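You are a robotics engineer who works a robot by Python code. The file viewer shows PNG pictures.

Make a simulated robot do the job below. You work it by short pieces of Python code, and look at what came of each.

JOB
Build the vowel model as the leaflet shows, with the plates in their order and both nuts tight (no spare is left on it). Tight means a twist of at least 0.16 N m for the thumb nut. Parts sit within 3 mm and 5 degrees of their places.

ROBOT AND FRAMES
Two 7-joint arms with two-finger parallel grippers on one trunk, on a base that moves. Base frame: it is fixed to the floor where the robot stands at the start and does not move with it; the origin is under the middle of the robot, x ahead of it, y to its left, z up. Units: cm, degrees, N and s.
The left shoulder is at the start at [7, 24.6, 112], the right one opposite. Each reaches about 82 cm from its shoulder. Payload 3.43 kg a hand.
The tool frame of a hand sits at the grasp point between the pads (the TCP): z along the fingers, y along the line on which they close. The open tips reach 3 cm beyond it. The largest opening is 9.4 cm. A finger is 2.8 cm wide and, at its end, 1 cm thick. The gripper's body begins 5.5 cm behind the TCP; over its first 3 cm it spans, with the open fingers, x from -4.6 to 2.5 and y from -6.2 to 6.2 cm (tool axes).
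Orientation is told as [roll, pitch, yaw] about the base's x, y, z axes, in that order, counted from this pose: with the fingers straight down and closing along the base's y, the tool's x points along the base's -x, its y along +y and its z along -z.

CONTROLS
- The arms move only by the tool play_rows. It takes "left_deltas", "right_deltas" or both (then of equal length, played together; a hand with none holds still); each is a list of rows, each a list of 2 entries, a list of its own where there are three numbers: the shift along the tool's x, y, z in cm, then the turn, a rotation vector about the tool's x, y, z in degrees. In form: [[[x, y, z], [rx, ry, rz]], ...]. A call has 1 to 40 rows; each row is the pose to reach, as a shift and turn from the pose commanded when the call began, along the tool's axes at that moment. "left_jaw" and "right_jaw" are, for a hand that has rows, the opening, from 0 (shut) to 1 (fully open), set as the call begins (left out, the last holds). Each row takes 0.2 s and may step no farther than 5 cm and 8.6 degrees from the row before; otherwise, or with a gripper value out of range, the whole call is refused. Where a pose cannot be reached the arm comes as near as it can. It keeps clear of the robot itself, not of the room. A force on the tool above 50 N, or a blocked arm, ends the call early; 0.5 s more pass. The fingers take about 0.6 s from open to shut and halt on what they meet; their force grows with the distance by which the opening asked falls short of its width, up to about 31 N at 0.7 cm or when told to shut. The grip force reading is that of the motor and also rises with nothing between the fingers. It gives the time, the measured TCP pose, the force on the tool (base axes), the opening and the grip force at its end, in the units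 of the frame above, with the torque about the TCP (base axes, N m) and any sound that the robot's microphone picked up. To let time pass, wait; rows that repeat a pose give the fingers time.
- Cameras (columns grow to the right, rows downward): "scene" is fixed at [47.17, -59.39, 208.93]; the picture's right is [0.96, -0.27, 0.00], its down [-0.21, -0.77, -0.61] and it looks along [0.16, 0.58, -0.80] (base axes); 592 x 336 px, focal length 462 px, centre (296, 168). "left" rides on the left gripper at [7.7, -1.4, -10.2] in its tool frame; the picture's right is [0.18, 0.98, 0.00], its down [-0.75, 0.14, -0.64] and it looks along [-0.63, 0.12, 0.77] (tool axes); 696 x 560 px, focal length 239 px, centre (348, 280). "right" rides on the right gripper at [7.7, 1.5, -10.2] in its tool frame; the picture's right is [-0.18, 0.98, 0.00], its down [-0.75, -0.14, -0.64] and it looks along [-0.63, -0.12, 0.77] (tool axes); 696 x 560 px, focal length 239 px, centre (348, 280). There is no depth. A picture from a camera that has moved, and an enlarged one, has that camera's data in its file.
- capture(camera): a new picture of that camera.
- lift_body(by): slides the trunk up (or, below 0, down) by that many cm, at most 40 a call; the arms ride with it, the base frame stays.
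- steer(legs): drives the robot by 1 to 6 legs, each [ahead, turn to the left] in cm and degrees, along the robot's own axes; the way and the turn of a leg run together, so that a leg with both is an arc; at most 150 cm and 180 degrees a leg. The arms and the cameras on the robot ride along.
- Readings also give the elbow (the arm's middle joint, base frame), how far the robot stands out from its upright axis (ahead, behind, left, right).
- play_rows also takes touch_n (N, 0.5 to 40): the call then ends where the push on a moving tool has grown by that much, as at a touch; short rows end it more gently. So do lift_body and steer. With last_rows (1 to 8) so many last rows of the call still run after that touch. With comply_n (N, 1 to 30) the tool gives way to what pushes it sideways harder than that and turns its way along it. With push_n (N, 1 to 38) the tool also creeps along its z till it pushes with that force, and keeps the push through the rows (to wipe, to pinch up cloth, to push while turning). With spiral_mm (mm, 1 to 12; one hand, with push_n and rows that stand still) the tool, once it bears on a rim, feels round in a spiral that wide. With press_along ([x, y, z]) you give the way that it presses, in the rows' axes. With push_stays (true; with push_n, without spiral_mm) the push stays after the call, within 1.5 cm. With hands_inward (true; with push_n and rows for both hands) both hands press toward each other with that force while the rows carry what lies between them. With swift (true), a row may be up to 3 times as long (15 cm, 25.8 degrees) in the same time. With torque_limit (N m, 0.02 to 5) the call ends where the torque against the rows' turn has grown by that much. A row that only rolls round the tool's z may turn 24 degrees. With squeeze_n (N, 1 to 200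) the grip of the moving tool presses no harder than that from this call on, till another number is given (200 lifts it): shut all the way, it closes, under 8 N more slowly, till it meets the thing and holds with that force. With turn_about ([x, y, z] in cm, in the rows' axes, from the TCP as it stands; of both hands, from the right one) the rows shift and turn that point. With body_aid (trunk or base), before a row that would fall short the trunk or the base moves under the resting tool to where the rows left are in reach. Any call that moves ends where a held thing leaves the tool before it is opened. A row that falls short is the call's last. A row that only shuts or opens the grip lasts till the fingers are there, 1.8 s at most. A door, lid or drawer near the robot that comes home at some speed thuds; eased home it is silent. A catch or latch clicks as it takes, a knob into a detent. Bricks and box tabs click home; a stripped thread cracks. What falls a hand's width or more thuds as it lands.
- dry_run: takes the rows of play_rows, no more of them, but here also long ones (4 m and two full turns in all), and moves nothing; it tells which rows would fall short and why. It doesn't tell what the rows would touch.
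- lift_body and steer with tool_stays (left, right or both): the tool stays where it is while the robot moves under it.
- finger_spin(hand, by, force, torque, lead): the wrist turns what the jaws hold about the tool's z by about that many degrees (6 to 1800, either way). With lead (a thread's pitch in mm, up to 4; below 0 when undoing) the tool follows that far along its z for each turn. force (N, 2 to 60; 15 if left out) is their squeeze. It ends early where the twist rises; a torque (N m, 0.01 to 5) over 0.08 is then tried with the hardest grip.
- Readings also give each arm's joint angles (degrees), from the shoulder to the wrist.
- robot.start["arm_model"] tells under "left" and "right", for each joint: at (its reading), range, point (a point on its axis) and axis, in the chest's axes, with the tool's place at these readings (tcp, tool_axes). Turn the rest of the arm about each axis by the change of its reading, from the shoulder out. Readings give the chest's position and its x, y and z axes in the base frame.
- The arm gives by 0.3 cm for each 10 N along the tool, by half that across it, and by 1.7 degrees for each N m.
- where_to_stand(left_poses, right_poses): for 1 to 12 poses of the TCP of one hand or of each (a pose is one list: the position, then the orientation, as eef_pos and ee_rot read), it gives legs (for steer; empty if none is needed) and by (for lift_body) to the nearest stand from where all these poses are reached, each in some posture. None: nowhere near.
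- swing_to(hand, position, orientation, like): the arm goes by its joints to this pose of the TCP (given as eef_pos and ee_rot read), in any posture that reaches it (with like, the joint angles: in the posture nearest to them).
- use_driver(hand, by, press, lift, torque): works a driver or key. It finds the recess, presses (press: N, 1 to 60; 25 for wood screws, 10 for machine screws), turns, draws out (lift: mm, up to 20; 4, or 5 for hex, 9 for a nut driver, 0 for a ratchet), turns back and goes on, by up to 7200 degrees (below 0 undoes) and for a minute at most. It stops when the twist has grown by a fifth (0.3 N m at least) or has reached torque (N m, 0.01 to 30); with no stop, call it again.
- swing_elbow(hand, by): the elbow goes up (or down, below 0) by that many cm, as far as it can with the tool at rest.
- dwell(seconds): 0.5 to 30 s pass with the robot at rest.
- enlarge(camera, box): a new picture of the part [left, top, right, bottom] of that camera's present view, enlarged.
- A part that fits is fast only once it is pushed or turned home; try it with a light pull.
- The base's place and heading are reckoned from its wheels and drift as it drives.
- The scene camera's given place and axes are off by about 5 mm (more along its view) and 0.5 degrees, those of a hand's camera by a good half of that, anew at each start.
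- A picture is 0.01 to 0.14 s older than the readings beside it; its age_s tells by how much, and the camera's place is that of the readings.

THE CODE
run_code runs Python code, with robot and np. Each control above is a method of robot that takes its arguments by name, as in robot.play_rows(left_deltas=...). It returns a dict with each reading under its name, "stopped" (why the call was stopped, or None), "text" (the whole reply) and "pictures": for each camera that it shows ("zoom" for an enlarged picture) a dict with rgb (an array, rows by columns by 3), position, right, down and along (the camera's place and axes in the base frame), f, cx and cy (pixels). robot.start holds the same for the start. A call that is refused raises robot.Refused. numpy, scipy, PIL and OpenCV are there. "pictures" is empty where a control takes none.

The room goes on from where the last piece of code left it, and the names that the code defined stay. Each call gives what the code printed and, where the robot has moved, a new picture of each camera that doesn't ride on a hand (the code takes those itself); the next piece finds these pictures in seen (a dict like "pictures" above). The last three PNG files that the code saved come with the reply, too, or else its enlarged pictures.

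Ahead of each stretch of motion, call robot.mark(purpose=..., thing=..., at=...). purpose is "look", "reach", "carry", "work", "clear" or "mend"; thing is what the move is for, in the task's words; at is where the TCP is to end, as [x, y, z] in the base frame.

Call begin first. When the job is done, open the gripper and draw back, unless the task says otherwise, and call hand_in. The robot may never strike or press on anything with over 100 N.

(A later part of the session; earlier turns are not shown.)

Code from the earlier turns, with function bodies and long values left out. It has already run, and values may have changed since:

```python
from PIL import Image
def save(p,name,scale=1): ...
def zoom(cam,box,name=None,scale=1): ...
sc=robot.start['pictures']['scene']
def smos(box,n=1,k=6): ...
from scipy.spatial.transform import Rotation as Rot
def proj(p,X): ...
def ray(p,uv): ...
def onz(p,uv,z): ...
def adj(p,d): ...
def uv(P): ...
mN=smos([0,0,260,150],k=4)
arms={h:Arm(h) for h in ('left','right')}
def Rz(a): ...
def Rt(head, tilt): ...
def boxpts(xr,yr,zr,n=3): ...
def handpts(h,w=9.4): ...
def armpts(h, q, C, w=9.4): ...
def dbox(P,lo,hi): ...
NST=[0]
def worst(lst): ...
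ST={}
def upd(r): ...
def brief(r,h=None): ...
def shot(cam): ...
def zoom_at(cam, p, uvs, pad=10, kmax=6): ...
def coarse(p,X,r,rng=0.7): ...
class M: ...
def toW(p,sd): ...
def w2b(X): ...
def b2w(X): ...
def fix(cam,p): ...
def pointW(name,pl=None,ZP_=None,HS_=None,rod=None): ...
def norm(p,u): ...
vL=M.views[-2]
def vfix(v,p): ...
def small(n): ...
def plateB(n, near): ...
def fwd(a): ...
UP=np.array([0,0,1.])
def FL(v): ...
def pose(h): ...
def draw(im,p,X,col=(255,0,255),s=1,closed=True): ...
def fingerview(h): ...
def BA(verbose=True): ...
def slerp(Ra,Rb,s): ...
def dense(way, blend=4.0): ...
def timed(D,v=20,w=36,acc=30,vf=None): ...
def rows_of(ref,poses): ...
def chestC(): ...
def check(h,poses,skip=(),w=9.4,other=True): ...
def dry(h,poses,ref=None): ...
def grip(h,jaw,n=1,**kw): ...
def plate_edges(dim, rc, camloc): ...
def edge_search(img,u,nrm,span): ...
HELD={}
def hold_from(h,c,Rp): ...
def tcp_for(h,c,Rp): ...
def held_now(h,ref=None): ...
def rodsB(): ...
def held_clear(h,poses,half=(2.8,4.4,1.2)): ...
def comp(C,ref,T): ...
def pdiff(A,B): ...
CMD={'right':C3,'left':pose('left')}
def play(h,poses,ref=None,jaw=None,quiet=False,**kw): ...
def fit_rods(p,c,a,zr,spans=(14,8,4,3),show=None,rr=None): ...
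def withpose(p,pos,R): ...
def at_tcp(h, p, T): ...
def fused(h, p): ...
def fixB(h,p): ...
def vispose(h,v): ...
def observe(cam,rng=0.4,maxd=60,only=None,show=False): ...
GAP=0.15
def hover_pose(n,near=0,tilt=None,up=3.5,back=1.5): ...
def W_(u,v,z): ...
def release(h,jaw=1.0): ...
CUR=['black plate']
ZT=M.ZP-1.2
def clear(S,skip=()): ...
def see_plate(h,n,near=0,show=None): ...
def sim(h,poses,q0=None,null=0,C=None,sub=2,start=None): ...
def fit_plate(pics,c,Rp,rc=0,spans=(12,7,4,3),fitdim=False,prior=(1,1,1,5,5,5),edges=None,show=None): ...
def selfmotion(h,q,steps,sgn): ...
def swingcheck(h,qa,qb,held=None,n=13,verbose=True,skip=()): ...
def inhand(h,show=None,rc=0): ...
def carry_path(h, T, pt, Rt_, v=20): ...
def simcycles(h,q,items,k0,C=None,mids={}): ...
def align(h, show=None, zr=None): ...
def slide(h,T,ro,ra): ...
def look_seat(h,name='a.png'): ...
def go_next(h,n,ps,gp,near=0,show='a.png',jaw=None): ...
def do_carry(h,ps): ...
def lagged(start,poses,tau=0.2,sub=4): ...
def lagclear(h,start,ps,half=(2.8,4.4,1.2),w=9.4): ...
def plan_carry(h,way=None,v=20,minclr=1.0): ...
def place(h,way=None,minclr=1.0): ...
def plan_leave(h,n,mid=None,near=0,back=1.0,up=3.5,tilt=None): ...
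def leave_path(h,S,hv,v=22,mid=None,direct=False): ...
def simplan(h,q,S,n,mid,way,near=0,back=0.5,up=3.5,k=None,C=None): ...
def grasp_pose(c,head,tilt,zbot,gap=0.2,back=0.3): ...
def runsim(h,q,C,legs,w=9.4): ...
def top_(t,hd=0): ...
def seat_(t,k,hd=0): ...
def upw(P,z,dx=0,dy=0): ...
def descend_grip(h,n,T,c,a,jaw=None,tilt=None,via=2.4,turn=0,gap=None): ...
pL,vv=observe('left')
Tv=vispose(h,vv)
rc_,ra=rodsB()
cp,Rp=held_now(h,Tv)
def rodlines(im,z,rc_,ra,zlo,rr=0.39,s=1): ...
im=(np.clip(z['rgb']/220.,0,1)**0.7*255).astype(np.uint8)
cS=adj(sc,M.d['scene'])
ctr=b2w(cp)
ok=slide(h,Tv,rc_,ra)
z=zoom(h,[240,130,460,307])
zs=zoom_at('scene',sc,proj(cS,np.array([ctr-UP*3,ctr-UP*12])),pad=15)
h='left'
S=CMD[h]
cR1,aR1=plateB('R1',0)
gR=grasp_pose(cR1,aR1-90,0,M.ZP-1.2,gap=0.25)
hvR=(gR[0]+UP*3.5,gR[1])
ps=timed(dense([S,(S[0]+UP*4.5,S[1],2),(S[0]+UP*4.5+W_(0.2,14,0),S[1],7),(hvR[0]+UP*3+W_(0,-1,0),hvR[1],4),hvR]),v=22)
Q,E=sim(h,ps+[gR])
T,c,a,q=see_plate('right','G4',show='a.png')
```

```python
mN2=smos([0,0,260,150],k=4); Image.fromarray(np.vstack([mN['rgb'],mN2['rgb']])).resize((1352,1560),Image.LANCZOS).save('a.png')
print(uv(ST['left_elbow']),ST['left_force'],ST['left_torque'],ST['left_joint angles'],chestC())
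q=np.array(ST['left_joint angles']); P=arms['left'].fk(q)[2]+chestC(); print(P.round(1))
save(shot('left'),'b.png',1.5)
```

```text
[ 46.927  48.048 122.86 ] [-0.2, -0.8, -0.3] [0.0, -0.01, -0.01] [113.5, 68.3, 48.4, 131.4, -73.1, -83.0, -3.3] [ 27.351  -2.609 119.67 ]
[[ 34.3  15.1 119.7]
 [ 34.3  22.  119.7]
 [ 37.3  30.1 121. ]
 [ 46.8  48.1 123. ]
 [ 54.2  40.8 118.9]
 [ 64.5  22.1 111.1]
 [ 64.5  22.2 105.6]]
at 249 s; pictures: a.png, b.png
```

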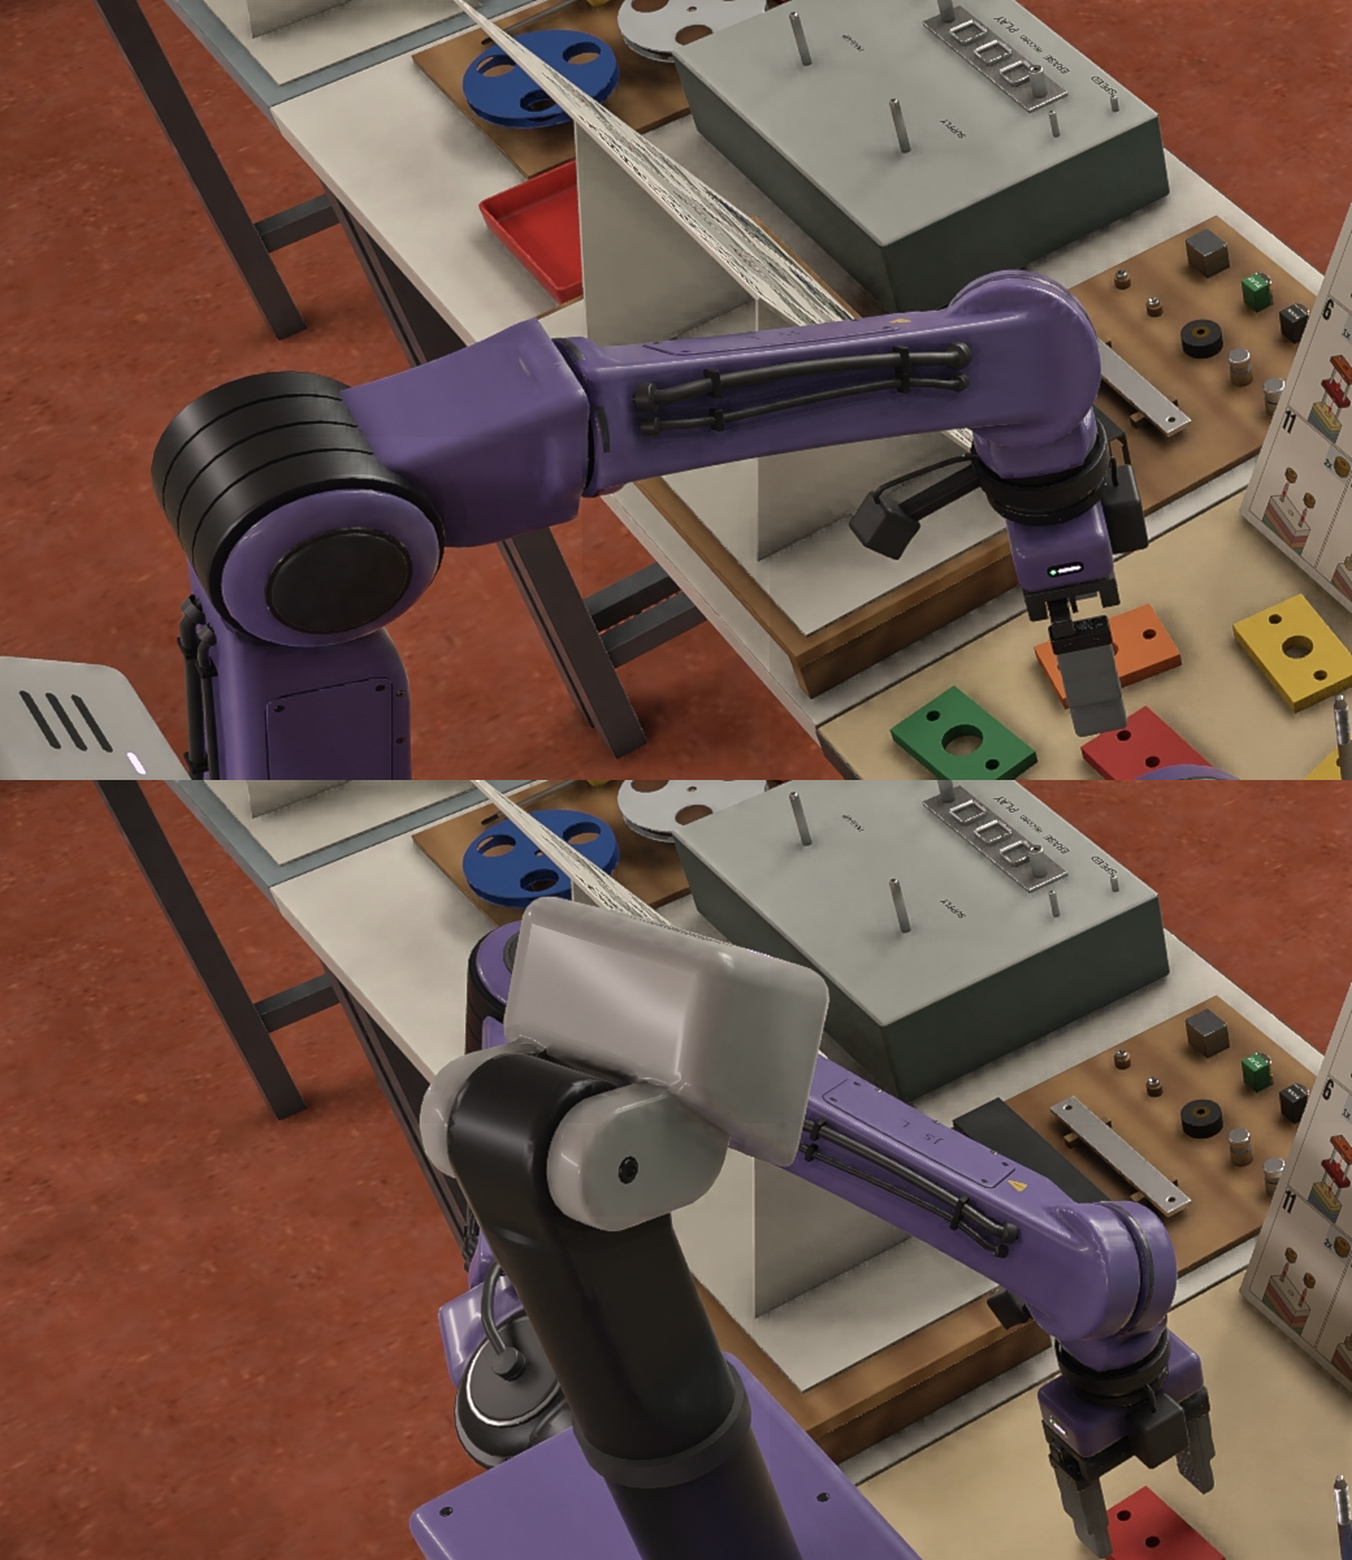

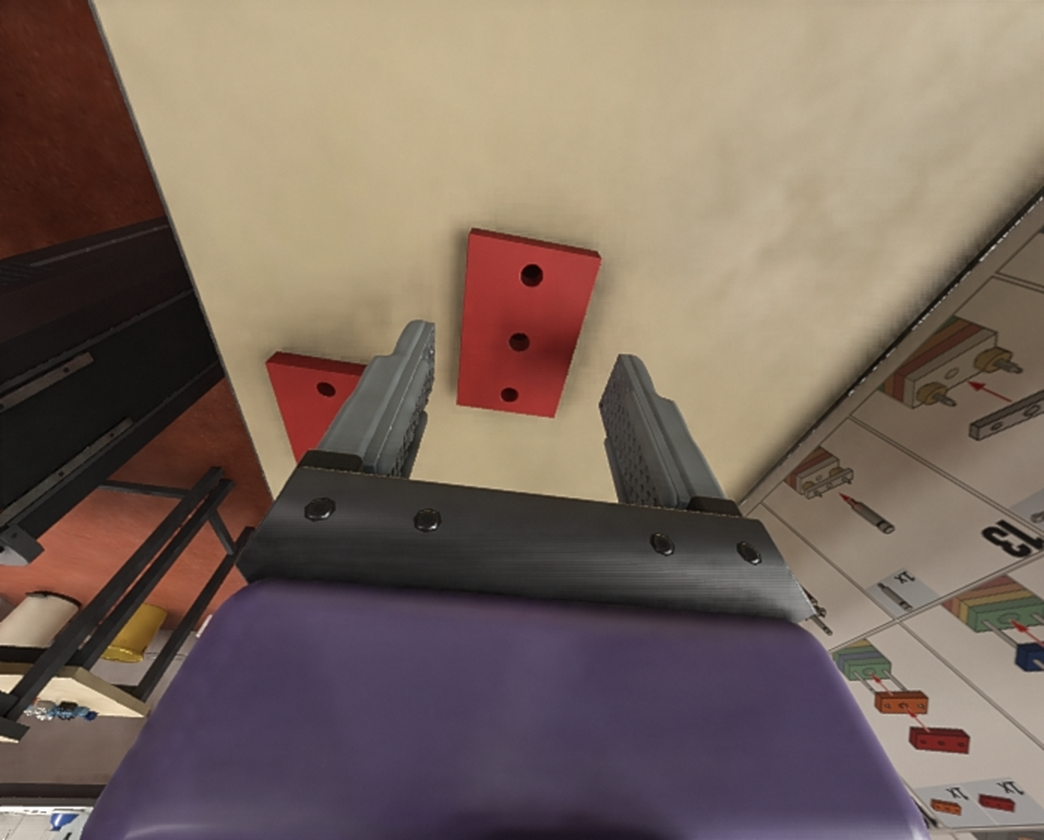

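```python
cN=adj(mN,M.d['scene']); cN2=adj(mN2,M.d['scene'])
print('foot corner',uv(onz(cN,np.array([808,633])/1.3,ZT+4.5)),uv(onz(cN2,np.array([804,611])/1.3,ZT+4.5)))
pl1=vfix(vL,vL['p']); 
for u in ((765,377),(568,360),(637,173)): 
    d=uv(ray(pl1,np.array(u)/1.5)); o=uv(pl1['position']); print(u,[(o+d*(v-o[1])/d[1]).round(1) for v in (44,45,46)])
C=chestC(); q=np.array(ST['left_joint angles']); sm=selfmotion('left',q,10,-1)
def neigh2(S):
    P=S[:,:3]; a=np.radians(30); Q=P-[71,0,ZT+4]; Q=np.c_[Q[:,0]*np.cos(a)+Q[:,2]*np.sin(a),Q[:,1],-Q[:,0]*np.sin(a)+Q[:,2]*np.cos(a)]
    return float((dbox(Q,(-1,44.5,0),(0.5,100,38))-S[:,3]).min())
print('now',neigh2(armpts('left',q,C)))
topR=grasp_pose(rc_,ra-90,0,rc_[2]+1.3,gap=0.25)
for row in sm:
    Q,E=sim('left',timed(dense([CMD['left'],gR]))+timed(dense([gR,upw(gR,6),(W_(64,8,121),topR[1]),topR])),row[:7])
    print(row.round(),'clear',round(neigh2(armpts('left',row[:7],C)),1),'worst later',round(min(neigh2(armpts('left',x,C)) for x in Q),1),'j1max',Q[:,0].max().round(),'j6max',Q[:,5].max().round(),E.max().round(1),Q[-1].round())
```

```text
foot corner [52.322 44.48  89.439] [53.183 46.489 89.439]
(765, 377) [array([ 56.6,  44. , 115.8]), array([ 57.2,  45. , 114.7]), array([ 57.7,  46. , 113.6])]
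(568, 360) [array([77.2, 44. , 80.3]), array([79.4, 45. , 76.3]), array([81.7, 46. , 72.3])]
(637, 173) [array([52.1, 44. , 85.6]), array([52.2, 45. , 82. ]), array([52.4, 46. , 78.4])]
now -2.905217009380401
[120.  66.  42. 131. -73. -79.  -4.  47.  48. 124.   0.] clear -2.5 worst later -4.3 j1max 147.0 j6max -73.0 0.0 [142.  13.  70. 102. -13. -94.  14.]
[125.  63.  36. 131. -72. -75.  -6.  48.  47. 126.   0.] clear -1.6 worst later -3.4 j1max 151.0 j6max -69.0 0.0 [145.  12.  67. 102. -10. -92.  10.]
[130.  59.  30. 131. -72. -70.  -7.  48.  46. 128.   0.] clear -0.2 worst later -2.3 j1max 155.0 j6max -64.0 0.0 [149.  10.  64. 102.  -7. -89.   6.]
[134.  55.  25. 131. -70. -65.  -9.  49.  45. 130.   0.] clear 1.3 worst later -0.8 j1max 159.0 j6max -59.0 0.0 [152.   9.  61. 102.  -5. -87.   3.]
[138.  50.  20. 131. -69. -59. -11.  50.  43. 132.   0.] clear 3.2 worst later 1.2 j1max 162.0 j6max -53.0 0.0 [154.   7.  59. 102.  -2. -86.  -0.]
[141.  44.  17. 131. -67. -53. -14.  50.  42. 134.   0.] clear 5.3 worst later 3.5 j1max 164.0 j6max -47.0 0.0 [157.   6.  57. 102.   0. -84.  -3.]
[143.  39.  14. 131. -65. -47. -17.  51.  39. 136.   0.] clear 7.6 worst later 6.1 j1max 167.0 j6max -41.0 0.0 [159.   4.  55. 102.   3. -83.  -6.]
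[144.  33.  11. 131. -61. -41. -21.  51.  37. 138.   0.] clear 9.9 worst later 8.9 j1max 169.0 j6max -34.0 0.0 [161.   3.  53. 102.   5. -82.  -8.]
[145.  28.   9. 131. -57. -36. -25.  52.  35. 139.   0.] clear 11.5 worst later 11.5 j1max 169.0 j6max -28.0 0.0 [161.   3.  53. 102.   6. -82.  -8.]
[146.  23.   7. 131. -52. -31. -30.  52.  33. 140.   0.] clear 11.5 worst later 11.5 j1max 169.0 j6max -23.0 0.0 [161.   3.  53. 102.   6. -82.  -8.]
at 249 s; pictures: none, as the robot has not moved
```

```python
robot.mark(purpose='mend',thing='left forearm off the neighbouring leaflet',at=FL(pose('left')[0]))
r=robot.swing_elbow(hand='left',by=12.5); brief(r,'left'); print(uv(r['left_elbow']))
_clear0=clear
def clear(S,skip=()):
    o=_clear0(S,skip)
    if 'neigh' in o: o['neigh']=min(neigh2(S),float((dbox(S[:,:3],(50,42,80),(75,95,91.5))-S[:,3]).min()))
    return o
mN3=smos([0,0,260,150],k=4); save(mN3,'a.png',1.3)
```

```text
t 250.9 stopped None
  left uv [64.69 22.35 91.92] rot [0.1, 0.4, -62.9] F [-0.5, 0.4, 0.4] T [0.01, 0.02, 0.0] w 7.3 ff 0.1 q [141.3, 40.9, 15.0, 131.2, -66.1, -49.2, -15.3]
[ 50.8    40.351 135.5  ]
at 251 s; pictures: scene, a.png
```

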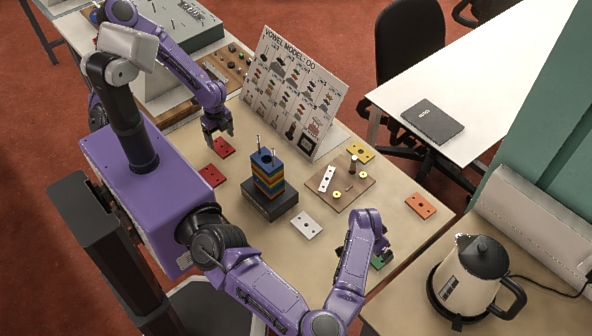

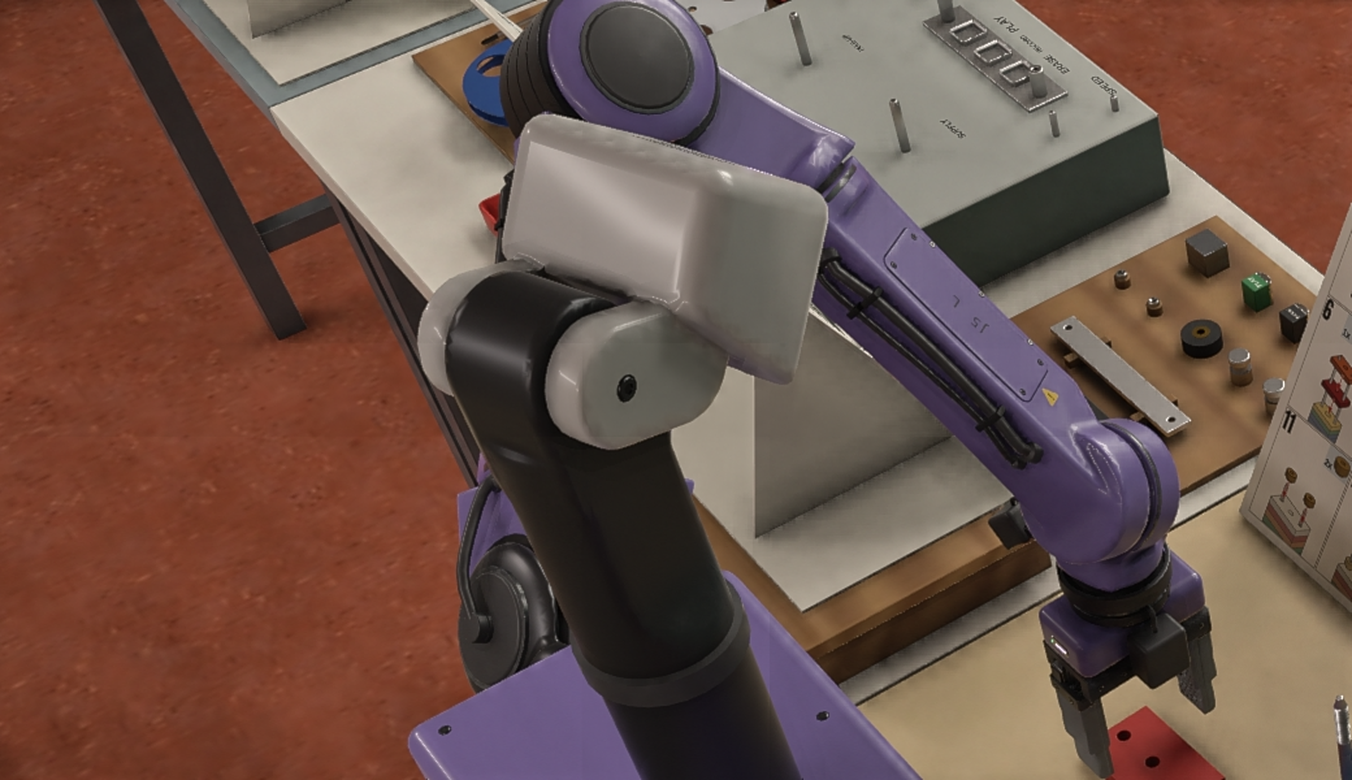

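```python
cS=adj(sc,M.d['scene']); print('spout',[uv(onz(cS,[455.8,234.6],z)).round(1) for z in (104,108)],'knob',uv(onz(cS,[482.3,248],110)).round(1))
def check(h,poses,skip=(),w=9.4,other=True):
    C=chestC(); L=[]; o='left' if h=='right' else 'right'; So=armpts(o,np.array(ST[o+'_joint angles'],float),C); dm=99; mg=99; em=0
    for nl in (0,0.5):
        Q,E=sim(h,poses,null=nl); em=max(em,E.max())
        for q in Q[1:]:
            S=armpts(h,q,C,w); L.append(clear(S,skip)); mg=min(mg,arms[h].margin(q))
            dm=min(dm,(np.linalg.norm(S[:,None,:3]-So[None,:,:3],axis=-1)-S[:,None,3]-So[None,:,3]).min())
    print('  check',h,len(poses),'rows',worst(L),'other arm',round(dm,1),'margin',round(mg),'err',round(em,2)); return worst(L),dm
def gate(h,ps,ref=None,w=9.4,near=('stack','rods','box','board','table'),lo=0.15,skip=()):
    ref=CMD[h] if ref is None else ref
    w1,dm=check(h,ps,skip=skip,w=w); w2=lagclear(h,ref,ps,w=w); print('  lagged',w2)
    r=robot.dry_run(**{h+'_deltas':rows_of(ref,ps)}); ok='every row is in reach' in r['text'] and dm>3
    for d in (w1,w2):
        for k,v in d.items():
            if k not in skip and v<(lo if k in near else 2): ok=False
    print('  gate',ok,r['text'][:200]); return ok
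def align(h,show=None,zr=None):
    p=shot(h); T=fused(h,p); cp,Rp=held_now(h,T); rc_,ra=rodsB()
    B=cp+boxpts((-2.8,2.8),(-4.4,4.4),(-1.2,0),2)@Rp.T
    z=at_tcp(h,zoom_at(h,p,proj(at_tcp(h,p,T),B),pad=18),T)
    c2,R2,_,q=fit_plate([z],cp,Rp,prior=(1,1,0.5,3,3,3)); HELD[h]=((c2-T[0])@T[1],T[1].T@R2)
    top=M.rod[4]+1.2*NST[0]; zt=M.rod[3]
    zr_,rr=((top+0.6,zt-3.6),0.39) if top<108.5 else ((top+0.3,zt-2.4),0.395)
    B=np.vstack([B,[rc_+g*3.8*fwd(ra+90)+UP*(zr_[0]-0.5-zt) for g in (1,-1)]])
    z2=at_tcp(h,zoom_at(h,p,proj(at_tcp(h,p,T),B),pad=14),T)
    ro,q2=fit_rods(z2,rc_,ra,zr_,rr=rr,show=show,spans=(8,5,4,3))
    e=Rot.from_matrix(Rz(ra).T@R2).as_rotvec(degrees=True)
    print('  in hand',HELD[h][0].round(2),'moved',((c2-cp)@Rp).round(2),'q',round(q,2),'| rods-map',uv(ro-rc_).round(2),'q',round(q2,2),'| plate-rods',uv(c2-ro).round(2),e.round(2))
    ok=q>0.6 and q2>0.45 and np.linalg.norm(ro-rc_)<0.25 and np.linalg.norm((c2-ro)[:2])<0.7 and np.abs(e).max()<3
    return ok,T,ro,ra
CUR[0]='green plate'; T,c,a,q=see_plate('right','G4'); gp=grasp_pose(c,a,20,c[2]-1.18,gap=GAP)
ok=gate('right',timed(dense([T,gp]),v=5),T,skip=('table',)) and descend_grip('right','G4',T,c,a,tilt=20)
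if ok: print(place('right',way=[(69,-26,102,0.5),(64,-17.5,121.5,0.9)]))
```

```text
spout [array([ 86.2, -56.5, 104. ]), array([ 83.5, -57.2, 108. ])] knob [ 84.  -63.9 110. ]
  plate G4 off map [0.06 0.07 0.04] [ 0.02  0.75 -0.02] q 0.98
  check right 6 rows {'kettle': 6.6} other arm 47.7 margin 24 err 0.01
  lagged {'kettle': 6.6}
  gate True every row is in reach
t 253.4 stopped None
  right uv [ 73.89 -41.38  88.39] rot [-0.1, -20.2, 23.0] F [-0.3, 0.0, 0.1] T [-0.02, 0.0, -0.01] w 9.39 ff 0.1 q [125.7, 80.7, 28.6, 116.4, -97.8, -57.3, 61.1]
  > right joints allow a turn about the tool's z of: [110.0, -230.0]
   miss [ 0.14 -0.08 -0.07] [-0.1  -0.2   0.28] vs cmd [0.05 0.04 0.09] [-0.14 -0.33  0.24]
  grip 8.73 31.2 [-0.1, 0.0, 0.0]
  in hand [-0.09 -0.01  2.4 ] moved [ 0.02 -0.01  0.01] [ 0.16  0.76 -0.13] q 0.97
  check right 17 rows {'rods': 1.9, 'kettle': 6.6, 'stack': 6.7, 'board': 9.0} other arm 16.7 margin 4 err 0.0
  lagged {'rods': 1.3, 'kettle': 6.6, 'stack': 6.8, 'board': 8.5} sim end [155.  25.  67. 124. -33. -82. 107.] j4max 140.0 j6max -57.0 margin 4 err 0.0
  dry every row is in reach
t 258.5 stopped None
  right uv [ 62.89  -5.51 118.4 ] rot [-0.4, -20.8, 26.7] F [0.1, 0.7, -1.7] T [-0.03, -0.01, 0.0] w 8.73 ff 30.9 q [150.1, 26.9, 71.1, 123.8, -34.6, -86.2, 110.2]
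  > right joints allow a turn about the tool's z of: [80.0, -340.0]
   miss [ 0.01  0.05 -0.19] [-0.21 -0.05  0.1 ] vs cmd [ 0.01  0.05 -0.19] [-0.21 -0.05  0.1 ]
  in hand [-0.1  -0.01  2.4 ] moved [0.01 0.   0.01] q 0.92 | rods-map [0.08 0.04 0.  ] q 0.93 | plate-rods [-0.11 -0.07  2.36] [-0.34 -0.03  0.02]
  slide t 263.3 touch seat miss 0.1 F [0.3, 0.3, -0.9] q [143.1, 22.6, 64.3, 131.3, -53.6, -73.0, 117.3] w 8.73
True
at 263 s; pictures: scene, b.png, a.png
```

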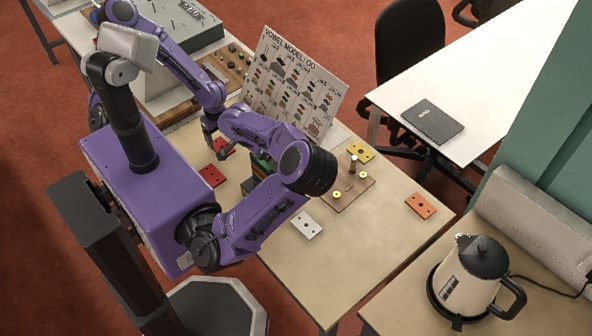

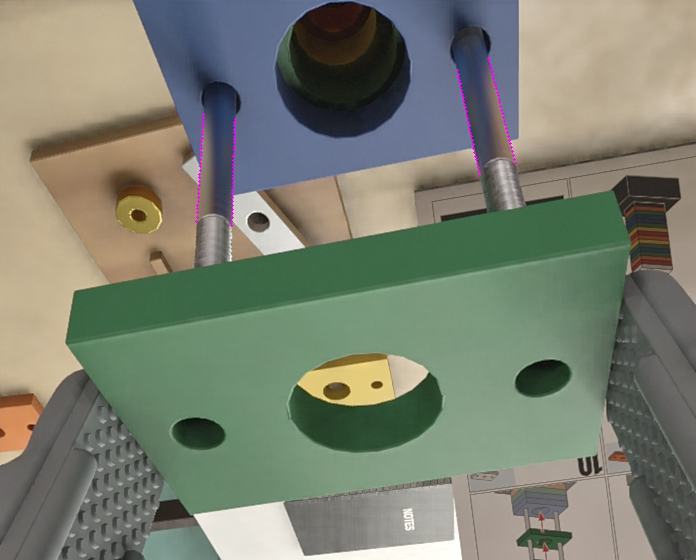

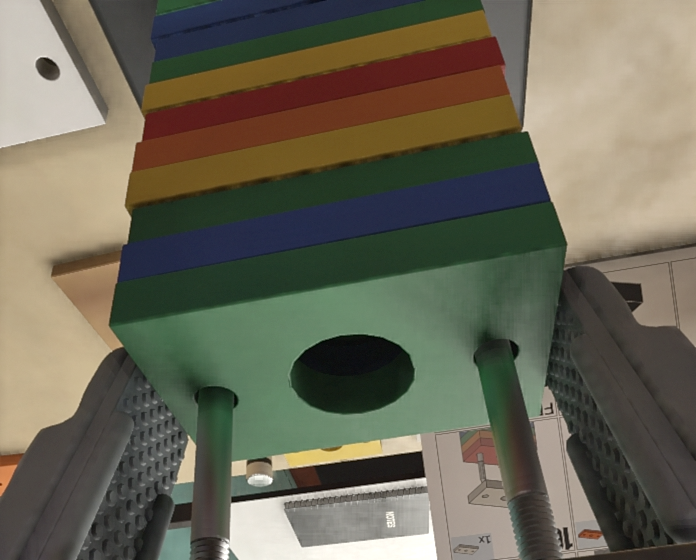

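```python
h='right'; S=CMD[h]; hv,gp=hover_pose('O3',tilt=20,up=3.5,back=1)
ps=timed(dense([S,(S[0]+W_(0,0,3),S[1],2),(S[0]+W_(5,0,10),S[1],3),(W_(78,-22,114),slerp(S[1],hv[1],0.5),8),(hv[0]+W_(-3,2,4),hv[1],5),hv]),v=22)
NST[0]+=1; hd=HELD.pop(h); ok=gate(h,ps); Q,E=sim(h,ps+[gp]); print(Q[-1].round(),Q[:,5].max())
print([worst([clear(np.c_[uv(p+handpts(h)@R.T),np.zeros(len(handpts(h)))],skip=('table',))]) for p,R in lagged(S,ps)[4:36:4]])
if ok:
    release(h); T,c,a,q=go_next(h,'O3',ps,gp)
```

```text
check right 19 rows {'stack': 0.2, 'rods': 1.0, 'table': 3.7, 'board': 8.8, 'kettle': 9.8} other arm 16.1 margin 13 err 0.0
  lagged {'stack': 0.2, 'rods': 1.0, 'board': 8.6}
  gate True every row is in reach
[ 89.  35.  61.  49. -61. -56.  32.] -56.47552387828112
[{'stack': 0.2, 'rods': 1.0}, {'stack': 0.6, 'rods': 1.0}, {'rods': 1.0, 'stack': 2.5}, {'rods': 1.1, 'stack': 5.1}, {'rods': 2.9, 'stack': 7.0}, {'rods': 5.1, 'stack': 7.8}, {'rods': 7.0, 'stack': 8.4}, {'rods': 8.1, 'stack': 9.3}]
released 9.43 [0.0, -0.4, 0.2] None
t 268.2 stopped None
  right uv [ 96.27 -39.07  91.62] rot [-0.1, -19.7, 22.1] F [-0.4, 0.3, 0.5] T [-0.03, 0.02, 0.01] w 9.43 ff 0.0 q [95.1, 39.2, 59.1, 57.5, -62.3, -59.4, 36.6]
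  > right joints allow a turn about the tool's z of: [180.0, -210.0]
   miss [-0.08  0.07 -0.28] [-0.08  0.31  0.11] vs cmd [-0.08  0.07 -0.28] [-0.08  0.31  0.11]
  plate O3 off map [ 0.14  0.19 -0.06] [0.1  0.61 0.1 ] q 0.99
at 268 s; pictures: scene, a.png
```

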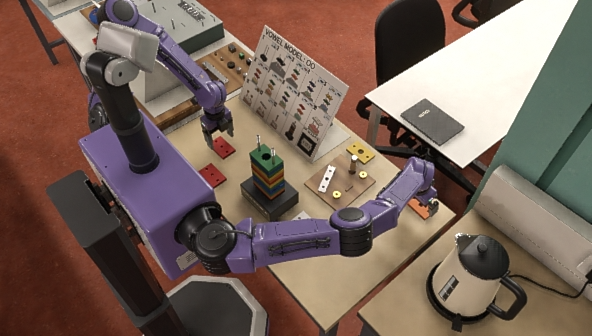

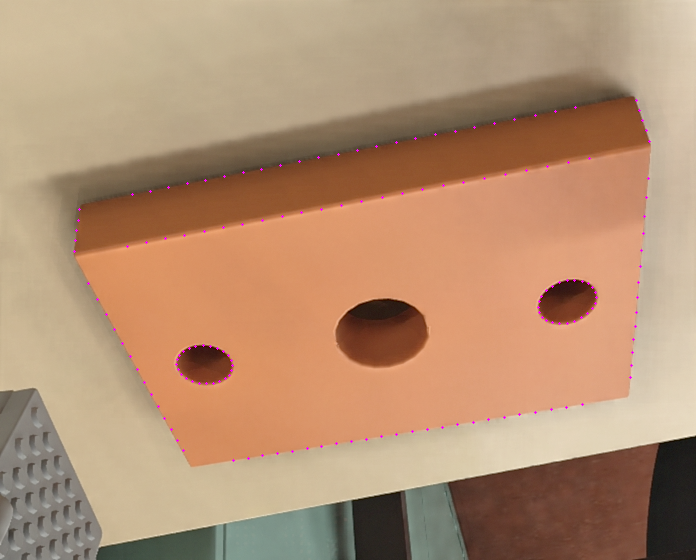

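```python
ok=descend_grip('right','O3',T,c,a,tilt=20)
if ok: print(place('right',way=[(80,-26,104,0.5,8),(67,-15.5,121.5,0.9)]))
```

```text
t 270.1 stopped None
  right uv [ 97.51 -39.1   88.55] rot [-0.1, -20.4, 22.1] F [0.0, 0.4, 0.4] T [0.01, -0.01, 0.01] w 9.43 ff 0.0 q [89.8, 34.8, 59.6, 49.3, -60.8, -55.6, 31.9]
  > right joints allow a turn about the tool's z of: [180.0, -200.0]
   miss [ 0.02 -0.09  0.19] [-0.12 -0.39  0.  ] vs cmd [-0.12 -0.01 -0.15] [-0.18  0.05  0.16]
  grip 8.78 30.7 [0.7, -1.0, 0.9]
  in hand [-0.08 -0.01  2.41] moved [ 0.01 -0.01 -0.  ] [ 0.1   0.87 -0.12] q 0.97
  check right 19 rows {'rods': 1.9, 'stack': 7.9, 'board': 8.0, 'mic': 9.4} other arm 16.8 margin 17 err 0.01
  lagged {'rods': 1.3, 'stack': 7.6, 'board': 7.8, 'mic': 9.4} sim end [152.  26.  69. 124. -35. -84. 109.] j4max 126.0 j6max -56.0 margin 17 err 0.01
  dry every row is in reach
t 275.0 stopped None
  right uv [ 63.12  -5.5  118.8 ] rot [0.1, -20.8, 26.3] F [0.0, -0.4, -0.2] T [-0.04, -0.01, -0.02] w 8.78 ff 31.8 q [151.9, 26.2, 69.4, 123.3, -34.0, -84.3, 108.8]
  > right joints allow a turn about the tool's z of: [80.0, -340.0]
   miss [0.24 0.06 0.21] [ 0.19  0.08 -0.1 ] vs cmd [0.24 0.06 0.21] [ 0.19  0.08 -0.1 ]
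  in hand [-0.08 -0.01  2.4 ] moved [-0.    0.    0.01] q 0.98 | rods-map [0.08 0.07 0.  ] q 0.96 | plate-rods [0.07 0.06 2.66] [ 0.1   0.11 -0.22]
  slide t 279.4 touch seat miss 0.01 F [-0.3, -1.2, 2.0] q [144.9, 22.9, 64.2, 130.4, -50.6, -73.4, 115.5] w 8.78
True
at 279 s; pictures: scene, b.png, a.png
```

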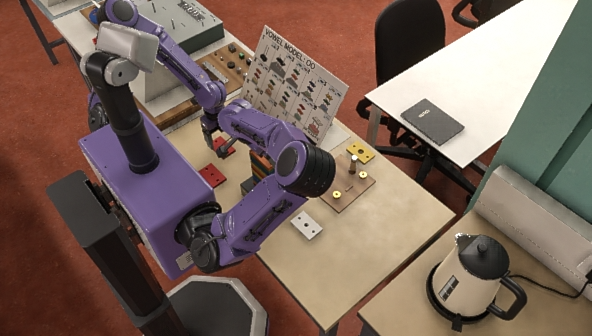

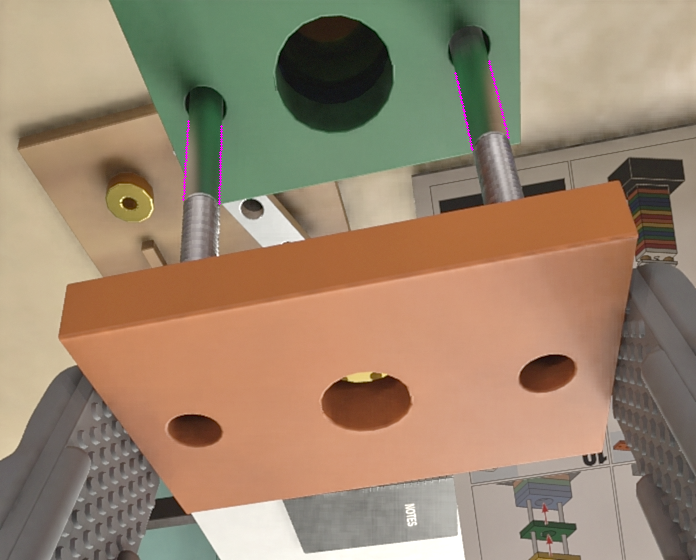

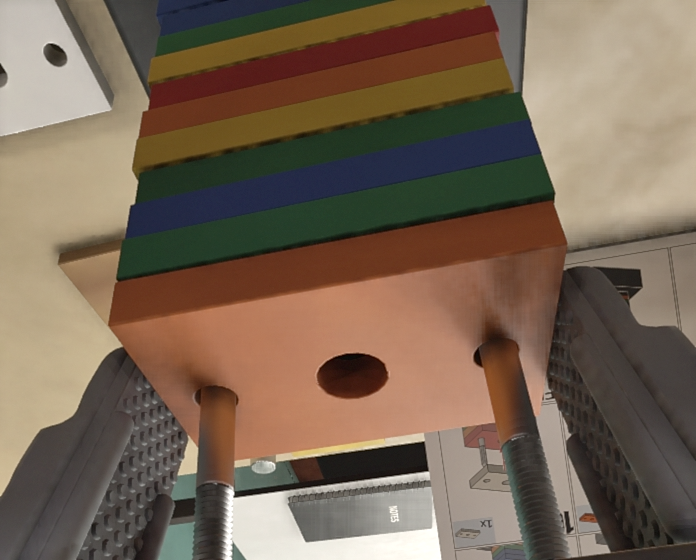

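```python
h='right'; S=CMD[h]; cW,aW=plateB('W',0); gW=grasp_pose(cW,aW+90,0,M.ZP-1.2,gap=0.25); hvW=(gW[0]+UP*4,gW[1])
ps=timed(dense([S,(S[0]+W_(0,0,3),S[1],2),(S[0]+W_(1.5,0,9.5),S[1],3),(W_(67,-22,116),slerp(S[1],hvW[1],0.55),7),(hvW[0]+UP*6,hvW[1],4),hvW]),v=22,w=40)
NST[0]+=1; hd=HELD.pop(h); ok=gate(h,ps); Q,E=sim(h,ps+[gW]); print(Q[-1].round(),Q[:,3].max(),Q[:,5].max(),(arms[h].fk(Q[-1])[2][3]+chestC()).round())
print([worst([clear(np.c_[uv(p+handpts(h)@R.T),np.zeros(len(handpts(h)))],skip=('table',))]) for p,R in lagged(S,ps)[4:52:4]])
if ok:
    release(h); CUR[0]='white plate'; robot.mark(purpose='reach',thing=CUR[0],at=FL(gW[0])); r=play(h,ps)
    CUR[0]='red plate'; T,c,a,q=see_plate('left','R1',show='a.png')
```

```text
check right 19 rows {'stack': 0.3, 'rods': 0.6, 'table': 4.3, 'board': 4.6, 'box': 6.3} other arm 16.3 margin 13 err 0.0
  lagged {'stack': 0.2, 'rods': 0.3, 'board': 4.7, 'box': 6.3}
  gate True every row is in reach
[ 96.  54.  60. 125. -79. -80.   3.] 131.18977999715176 -73.4 [ 53. -49. 120.]
[{'stack': 0.3, 'rods': 1.1}, {'stack': 0.6, 'rods': 1.1}, {'rods': 1.1, 'stack': 2.6}, {'rods': 0.6, 'stack': 5.3}, {'rods': 1.0, 'stack': 6.7}, {'rods': 1.9, 'stack': 6.9}, {'rods': 0.9, 'stack': 6.5}, {'rods': 0.6, 'stack': 6.0}, {'rods': 2.0, 'stack': 5.8}, {'rods': 3.9, 'stack': 5.6}, {'rods': 5.8, 'stack': 6.0}, {'stack': 6.7, 'rods': 7.3}]
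released 9.39 [-0.8, -0.3, 0.2] None
t 284.3 stopped None
  right uv [ 65.98 -21.16  92.32] rot [-0.1, 0.1, 117.0] F [0.1, 0.3, 0.7] T [0.0, 0.0, -0.01] w 9.39 ff 0.1 q [103.8, 56.2, 60.4, 127.7, -70.7, -84.4, 3.2]
  > right joints allow a turn about the tool's z of: [270.0, -180.0]
   miss [ 0.12 -0.21  0.09] [-0.1  -0.1   0.18] vs cmd [ 0.12 -0.21  0.09] [-0.1  -0.1   0.18]
  plate R1 off map [-0.04 -0.03 -0.03] [0.04 0.11 0.02] q 1.0
at 284 s; pictures: scene, a.png
```

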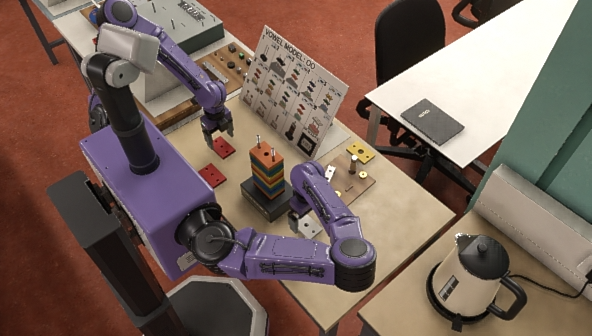

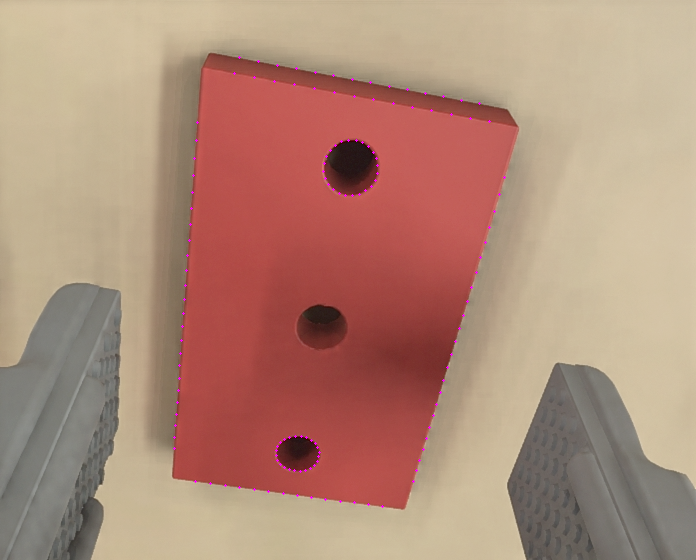

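```python
h='left'; gp=grasp_pose(c,a-90,0,c[2]-1.18,gap=0.25)
ok=gate(h,timed(dense([T,gp]),v=5),T,w=7.3,skip=('table',)) and descend_grip(h,'R1',T,c,a,tilt=0,turn=-90,gap=0.25)
if ok: ok,ps=plan_carry(h,way=[(64.5,13,102,0.5),(64,5.5,121.5,1.0)]); print(ok)
def side_align(h,name='a.png'):
    p,vv=observe(h); BA(0); Tv=vispose(h,vv); T,p,q=inhand(h)
    rc_,ra=rodsB(); cp,Rp=held_now(h,Tv); print('  plate-rods',uv(cp-rc_).round(2),Rot.from_matrix(Rz(ra).T@Rp).as_rotvec(degrees=True).round(2),'vs cmd',pdiff(Tv,CMD[h]))
    top=np.r_[rc_[:2],M.rod[4]+1.2*NST[0]]; sg=np.sign((Tv[1][:,0])@fwd(ra+90)); P=top+sg*3.2*fwd(ra+90)
    z=at_tcp(h,zoom_at(h,p,proj(at_tcp(h,p,Tv),np.array([P+fwd(ra)*3.5,P-fwd(ra)*3.5,P+UP*4])),pad=15),Tv); im=(np.clip(z['rgb']/220.,0,1)**0.7*255).astype(np.uint8); rodlines(im,z,rc_,ra,top[2])
    draw(im,z,top+np.array([[2.8,4.4,0],[-2.8,4.4,0],[-2.8,-4.4,0],[2.8,-4.4,0]])@Rz(ra).T,(255,255,0))
    Image.fromarray(im).resize((1044,840),Image.LANCZOS).save(name); return Tv,rc_,ra
if ok and do_carry(h,ps): Tv,rc_,ra=side_align(h)
```

```text
check left 5 rows {'neigh': 4.6} other arm 33.5 margin 13 err 0.01
  lagged {}
  gate True every row is in reach
t 286.2 stopped None
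  left uv [64.45 22.07 88.23] rot [-0.3, 0.1, -62.4] F [0.3, -0.2, -0.9] T [0.04, 0.01, 0.0] w 7.3 ff 0.0 q [134.2, 38.2, 15.2, 128.8, -72.4, -43.7, -12.3]
  > left joints allow a turn about the tool's z of: [160.0, -300.0]
   miss [ 0.09 -0.07  0.01] [0.09 0.3  0.19] vs cmd [0.2  0.09 0.18] [ 0.53  0.2  -0.13]
  grip 5.53 31.0 [0.3, -0.3, 0.5]
  in hand [ 0.04 -0.01  2.06] moved [-0.01  0.04  0.01] [-0.24  0.01 -0.09] q 0.96
  check left 16 rows {'rods': 4.8, 'neigh': 5.3, 'stack': 7.5} other arm 10.5 margin 8 err 0.0
  lagged {'rods': 1.3, 'stack': 5.7} sim end [156.   6.  57. 101.   0. -85.  -2.] j4max 133.0 j6max -44.0 margin 8 err 0.0
  dry every row is in reach
True
t 290.4 stopped None
  left uv [ 63.61  -5.51 118.56] rot [0.2, 0.5, -63.4] F [0.2, -0.1, -0.5] T [0.04, 0.0, 0.0] w 5.53 ff 31.0 q [149.7, 9.7, 63.2, 101.9, -6.5, -88.8, 5.7]
  > left joints allow a turn about the tool's z of: [250.0, -190.0]
   miss [-0.21  0.1   0.13] [ 0.26 -0.19  0.18] vs cmd [-0.21  0.1   0.13] [ 0.26 -0.19  0.18]
left saw Y3a Y3b
  in hand [ 0.04 -0.01  2.06] moved [ 0. -0.  0.] [-0.11  0.15 -0.01] q 0.93
  plate-rods [-0.21  0.04  2.6 ] [0.07 0.07 0.13] vs cmd (array([-0.21,  0.05,  0.1 ]), array([ 0.18, -0.08,  0.15]))
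at 290 s; pictures: scene, a.png
```

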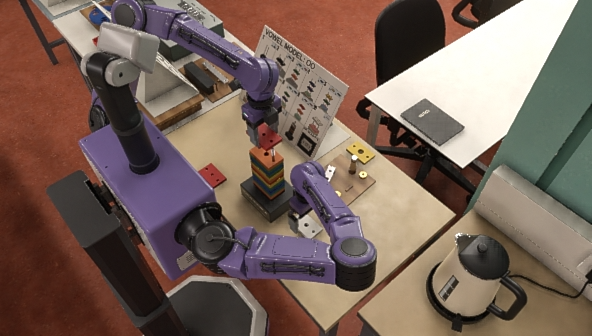

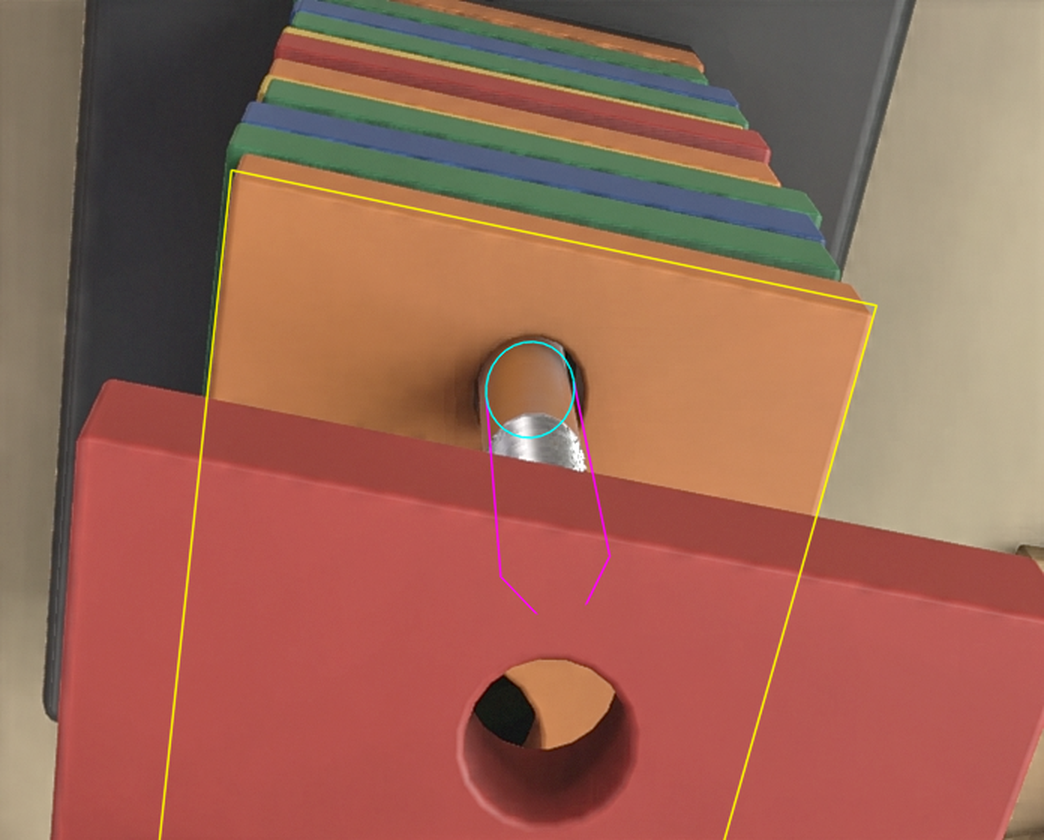

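```python
ok=slide(h,Tv,rc_+W_(-0.04,0,0),ra); print(ok); save(zoom(h,[240,130,460,307]),'a.png',1.2)
S=CMD[h]; park=(W_(65,18,118),Rt(25.5-92,35))
ps=timed(dense([S,(S[0]+UP*4,S[1],2),(S[0]+W_(0.3,11,6),slerp(S[1],park[1],0.3),6),park]),v=20)
NST[0]+=1; hd=HELD.pop(h); ok2=gate(h,ps,w=7.3); Q,E=sim(h,ps); print(Q[-1].round(),Q[:,3].max(),(arms[h].fk(Q[-1])[2][[3,5]]+chestC()).round()); HELD[h]=hd; NST[0]-=1
```

```text
slide t 294.3 touch seat miss -0.07 F [-0.5, 0.1, -0.2] q [144.6, 7.9, 60.1, 107.8, -17.0, -76.3, 4.3] w 5.53
True
  check left 11 rows {'stack': 0.7, 'rods': 3.0, 'neigh': 3.6} other arm 8.1 margin 18 err 0.0
  lagged {'stack': 0.7, 'rods': 3.0}
  gate True every row is in reach
[152.  77.  49. 124. -16. -91. -21.] 125.50122111543821 [[ 40.  50. 126.]
 [ 65.  29. 134.]]
at 294 s; pictures: scene, a.png
```

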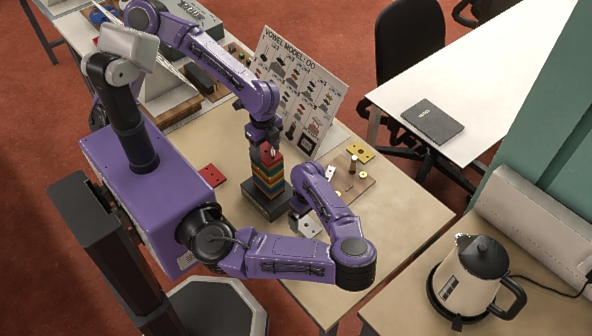

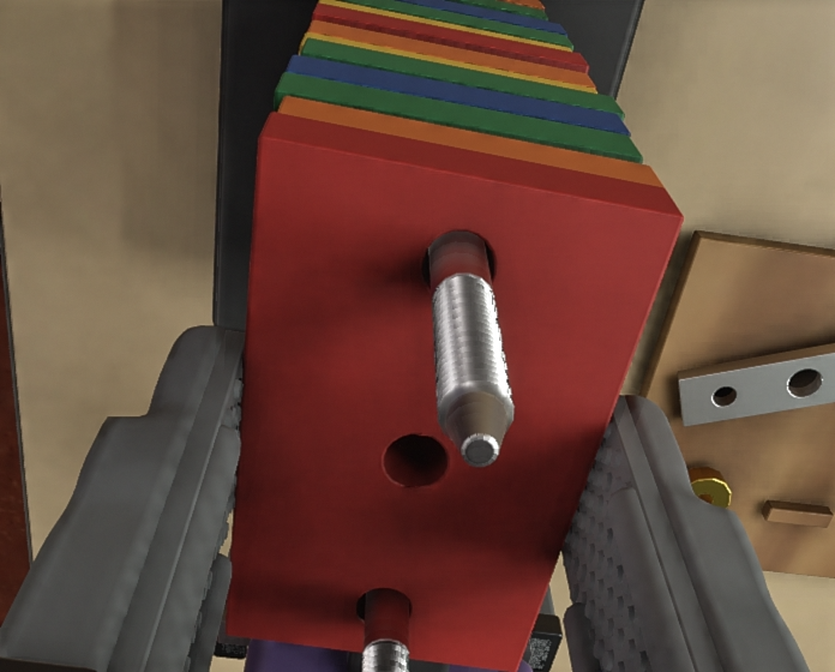

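```python
NST[0]+=1; hd=HELD.pop(h); C=chestC(); pL=shot('left')
for u_,v_,z_,hd_,tl in ((65,18,118,-92,35),(66,17,121,-95,30),(68,17,120,-100,30),(70,16,120,-105,30),(72,15,120,-112,30),(56,14,120,-65,30),(66,17,124,-95,20),(74,13,122,-120,25)):
    park=(W_(u_,v_,z_),Rt(25.5+hd_,tl))
    ps=timed(dense([S,(S[0]+UP*4,S[1],2),(S[0]+W_(0.3,10,7),slerp(S[1],park[1],0.25),6),park]),v=20); o=[]
    for nl in (0,0.5,2):
        Q,E=sim(h,ps,null=nl); o.append(round(min(neigh2(armpts(h,x,C)) for x in Q),1))
    Q,E=sim(h,ps); print((u_,v_,z_,hd_,tl),o,Q[-1].round(),(arms[h].fk(Q[-1])[2][3]+C).round(),'tips at',proj(at_tcp(h,pL,park),np.array([rc_+g*3.2*fwd(ra+90) for g in (1,-1)])).round().ravel())
HELD[h]=hd; NST[0]-=1
```

```text
(65, 18, 118, -92, 35) [4.1, 3.6, 2.7] [152.  77.  50. 124. -16. -91. -21.] [ 40.  50. 126.] tips at [327. 284. 327. 294.]
(66, 17, 121, -95, 30) [5.3, 4.3, 2.6] [152.  68.  53. 118. -10. -96. -21.] [ 42.  48. 130.] tips at [328. 275. 329. 289.]
(68, 17, 120, -100, 30) [4.6, 3.6, 1.8] [146.  65.  55. 114.  -9. -96. -28.] [ 44.  47. 131.] tips at [325. 282. 330. 295.]
(70, 16, 120, -105, 30) [4.2, 3.2, 1.4] [141.  59.  57. 108.  -7. -98. -33.] [ 46.  46. 132.] tips at [322. 281. 331. 295.]
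(72, 15, 120, -112, 30) [3.7, 2.8, 1.2] [ 136.   53.   60.  101.   -3. -101.  -40.] [ 49.  44. 133.] tips at [323. 280. 336. 295.]
(56, 14, 120, -65, 30) [7.1, 7.1, 5.6] [169.  80.  53. 143. -20. -91.  26.] [ 38.  50. 127.] tips at [333. 279. 313. 289.]
(66, 17, 124, -95, 20) [8.2, 6.8, 4.4] [ 157.   59.   53.  114.   -6. -104.  -14.] [ 43.  46. 134.] tips at [327. 282. 327. 301.]
(74, 13, 122, -120, 25) [5.8, 5.1, 3.7] [ 134.   44.   63.   92.    0. -109.  -42.] [ 52.  40. 135.] tips at [323. 278. 341. 295.]
at 294 s; pictures: none, as the robot has not moved
```

```python
park=(W_(66,16.5,124.5),Rt(25.5-95,20))
ps=timed(dense([S,(S[0]+UP*4,S[1],2),(S[0]+W_(0.3,9,9),slerp(S[1],park[1],0.25),6),park]),v=20)
NST[0]+=1; hd=HELD.pop(h); ok=gate(h,ps,w=7.3)
if ok:
    robot.mark(purpose='clear',thing=CUR[0],at=FL(park[0]))
    r=robot.play_rows(left_deltas=[[[0,0,0],[0,0,0]]],left_jaw=0.8); upd(r); print(r['left_gripper_width'])
    r=play(h,ps); print(uv(r['left_elbow'])); save(zoom('left',[270,225,386,318]),'b.png',1.4)
    CUR[0]='white plate'; T,c,a,q=see_plate('right','W',show='a.png')
```

```text
check left 11 rows {'stack': 0.7, 'rods': 3.2, 'neigh': 6.9} other arm 8.1 margin 14 err 0.0
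  lagged {'stack': 0.7, 'rods': 3.0}
  gate True every row is in reach
7.55
t 297.7 stopped None
  left uv [ 65.94  16.49 124.57] rot [0.0, -19.8, -69.4] F [-0.3, 0.2, -0.5] T [0.03, -0.02, -0.06] w 7.55 ff 0.1 q [154.1, 59.3, 57.2, 113.4, -5.7, -105.8, -11.7]
  > left joints allow a turn about the tool's z of: [220.0, -190.0]
   miss [-0.06 -0.01  0.07] [ 0.2  -0.02  0.1 ] vs cmd [-0.06 -0.01  0.07] [ 0.2  -0.02  0.1 ]
[ 43.243  45.529 134.1  ]
  plate W off map [0.09 0.02 0.11] [-0.14  0.05 -0.08] q 0.96
at 298 s; pictures: scene, b.png, a.png
```

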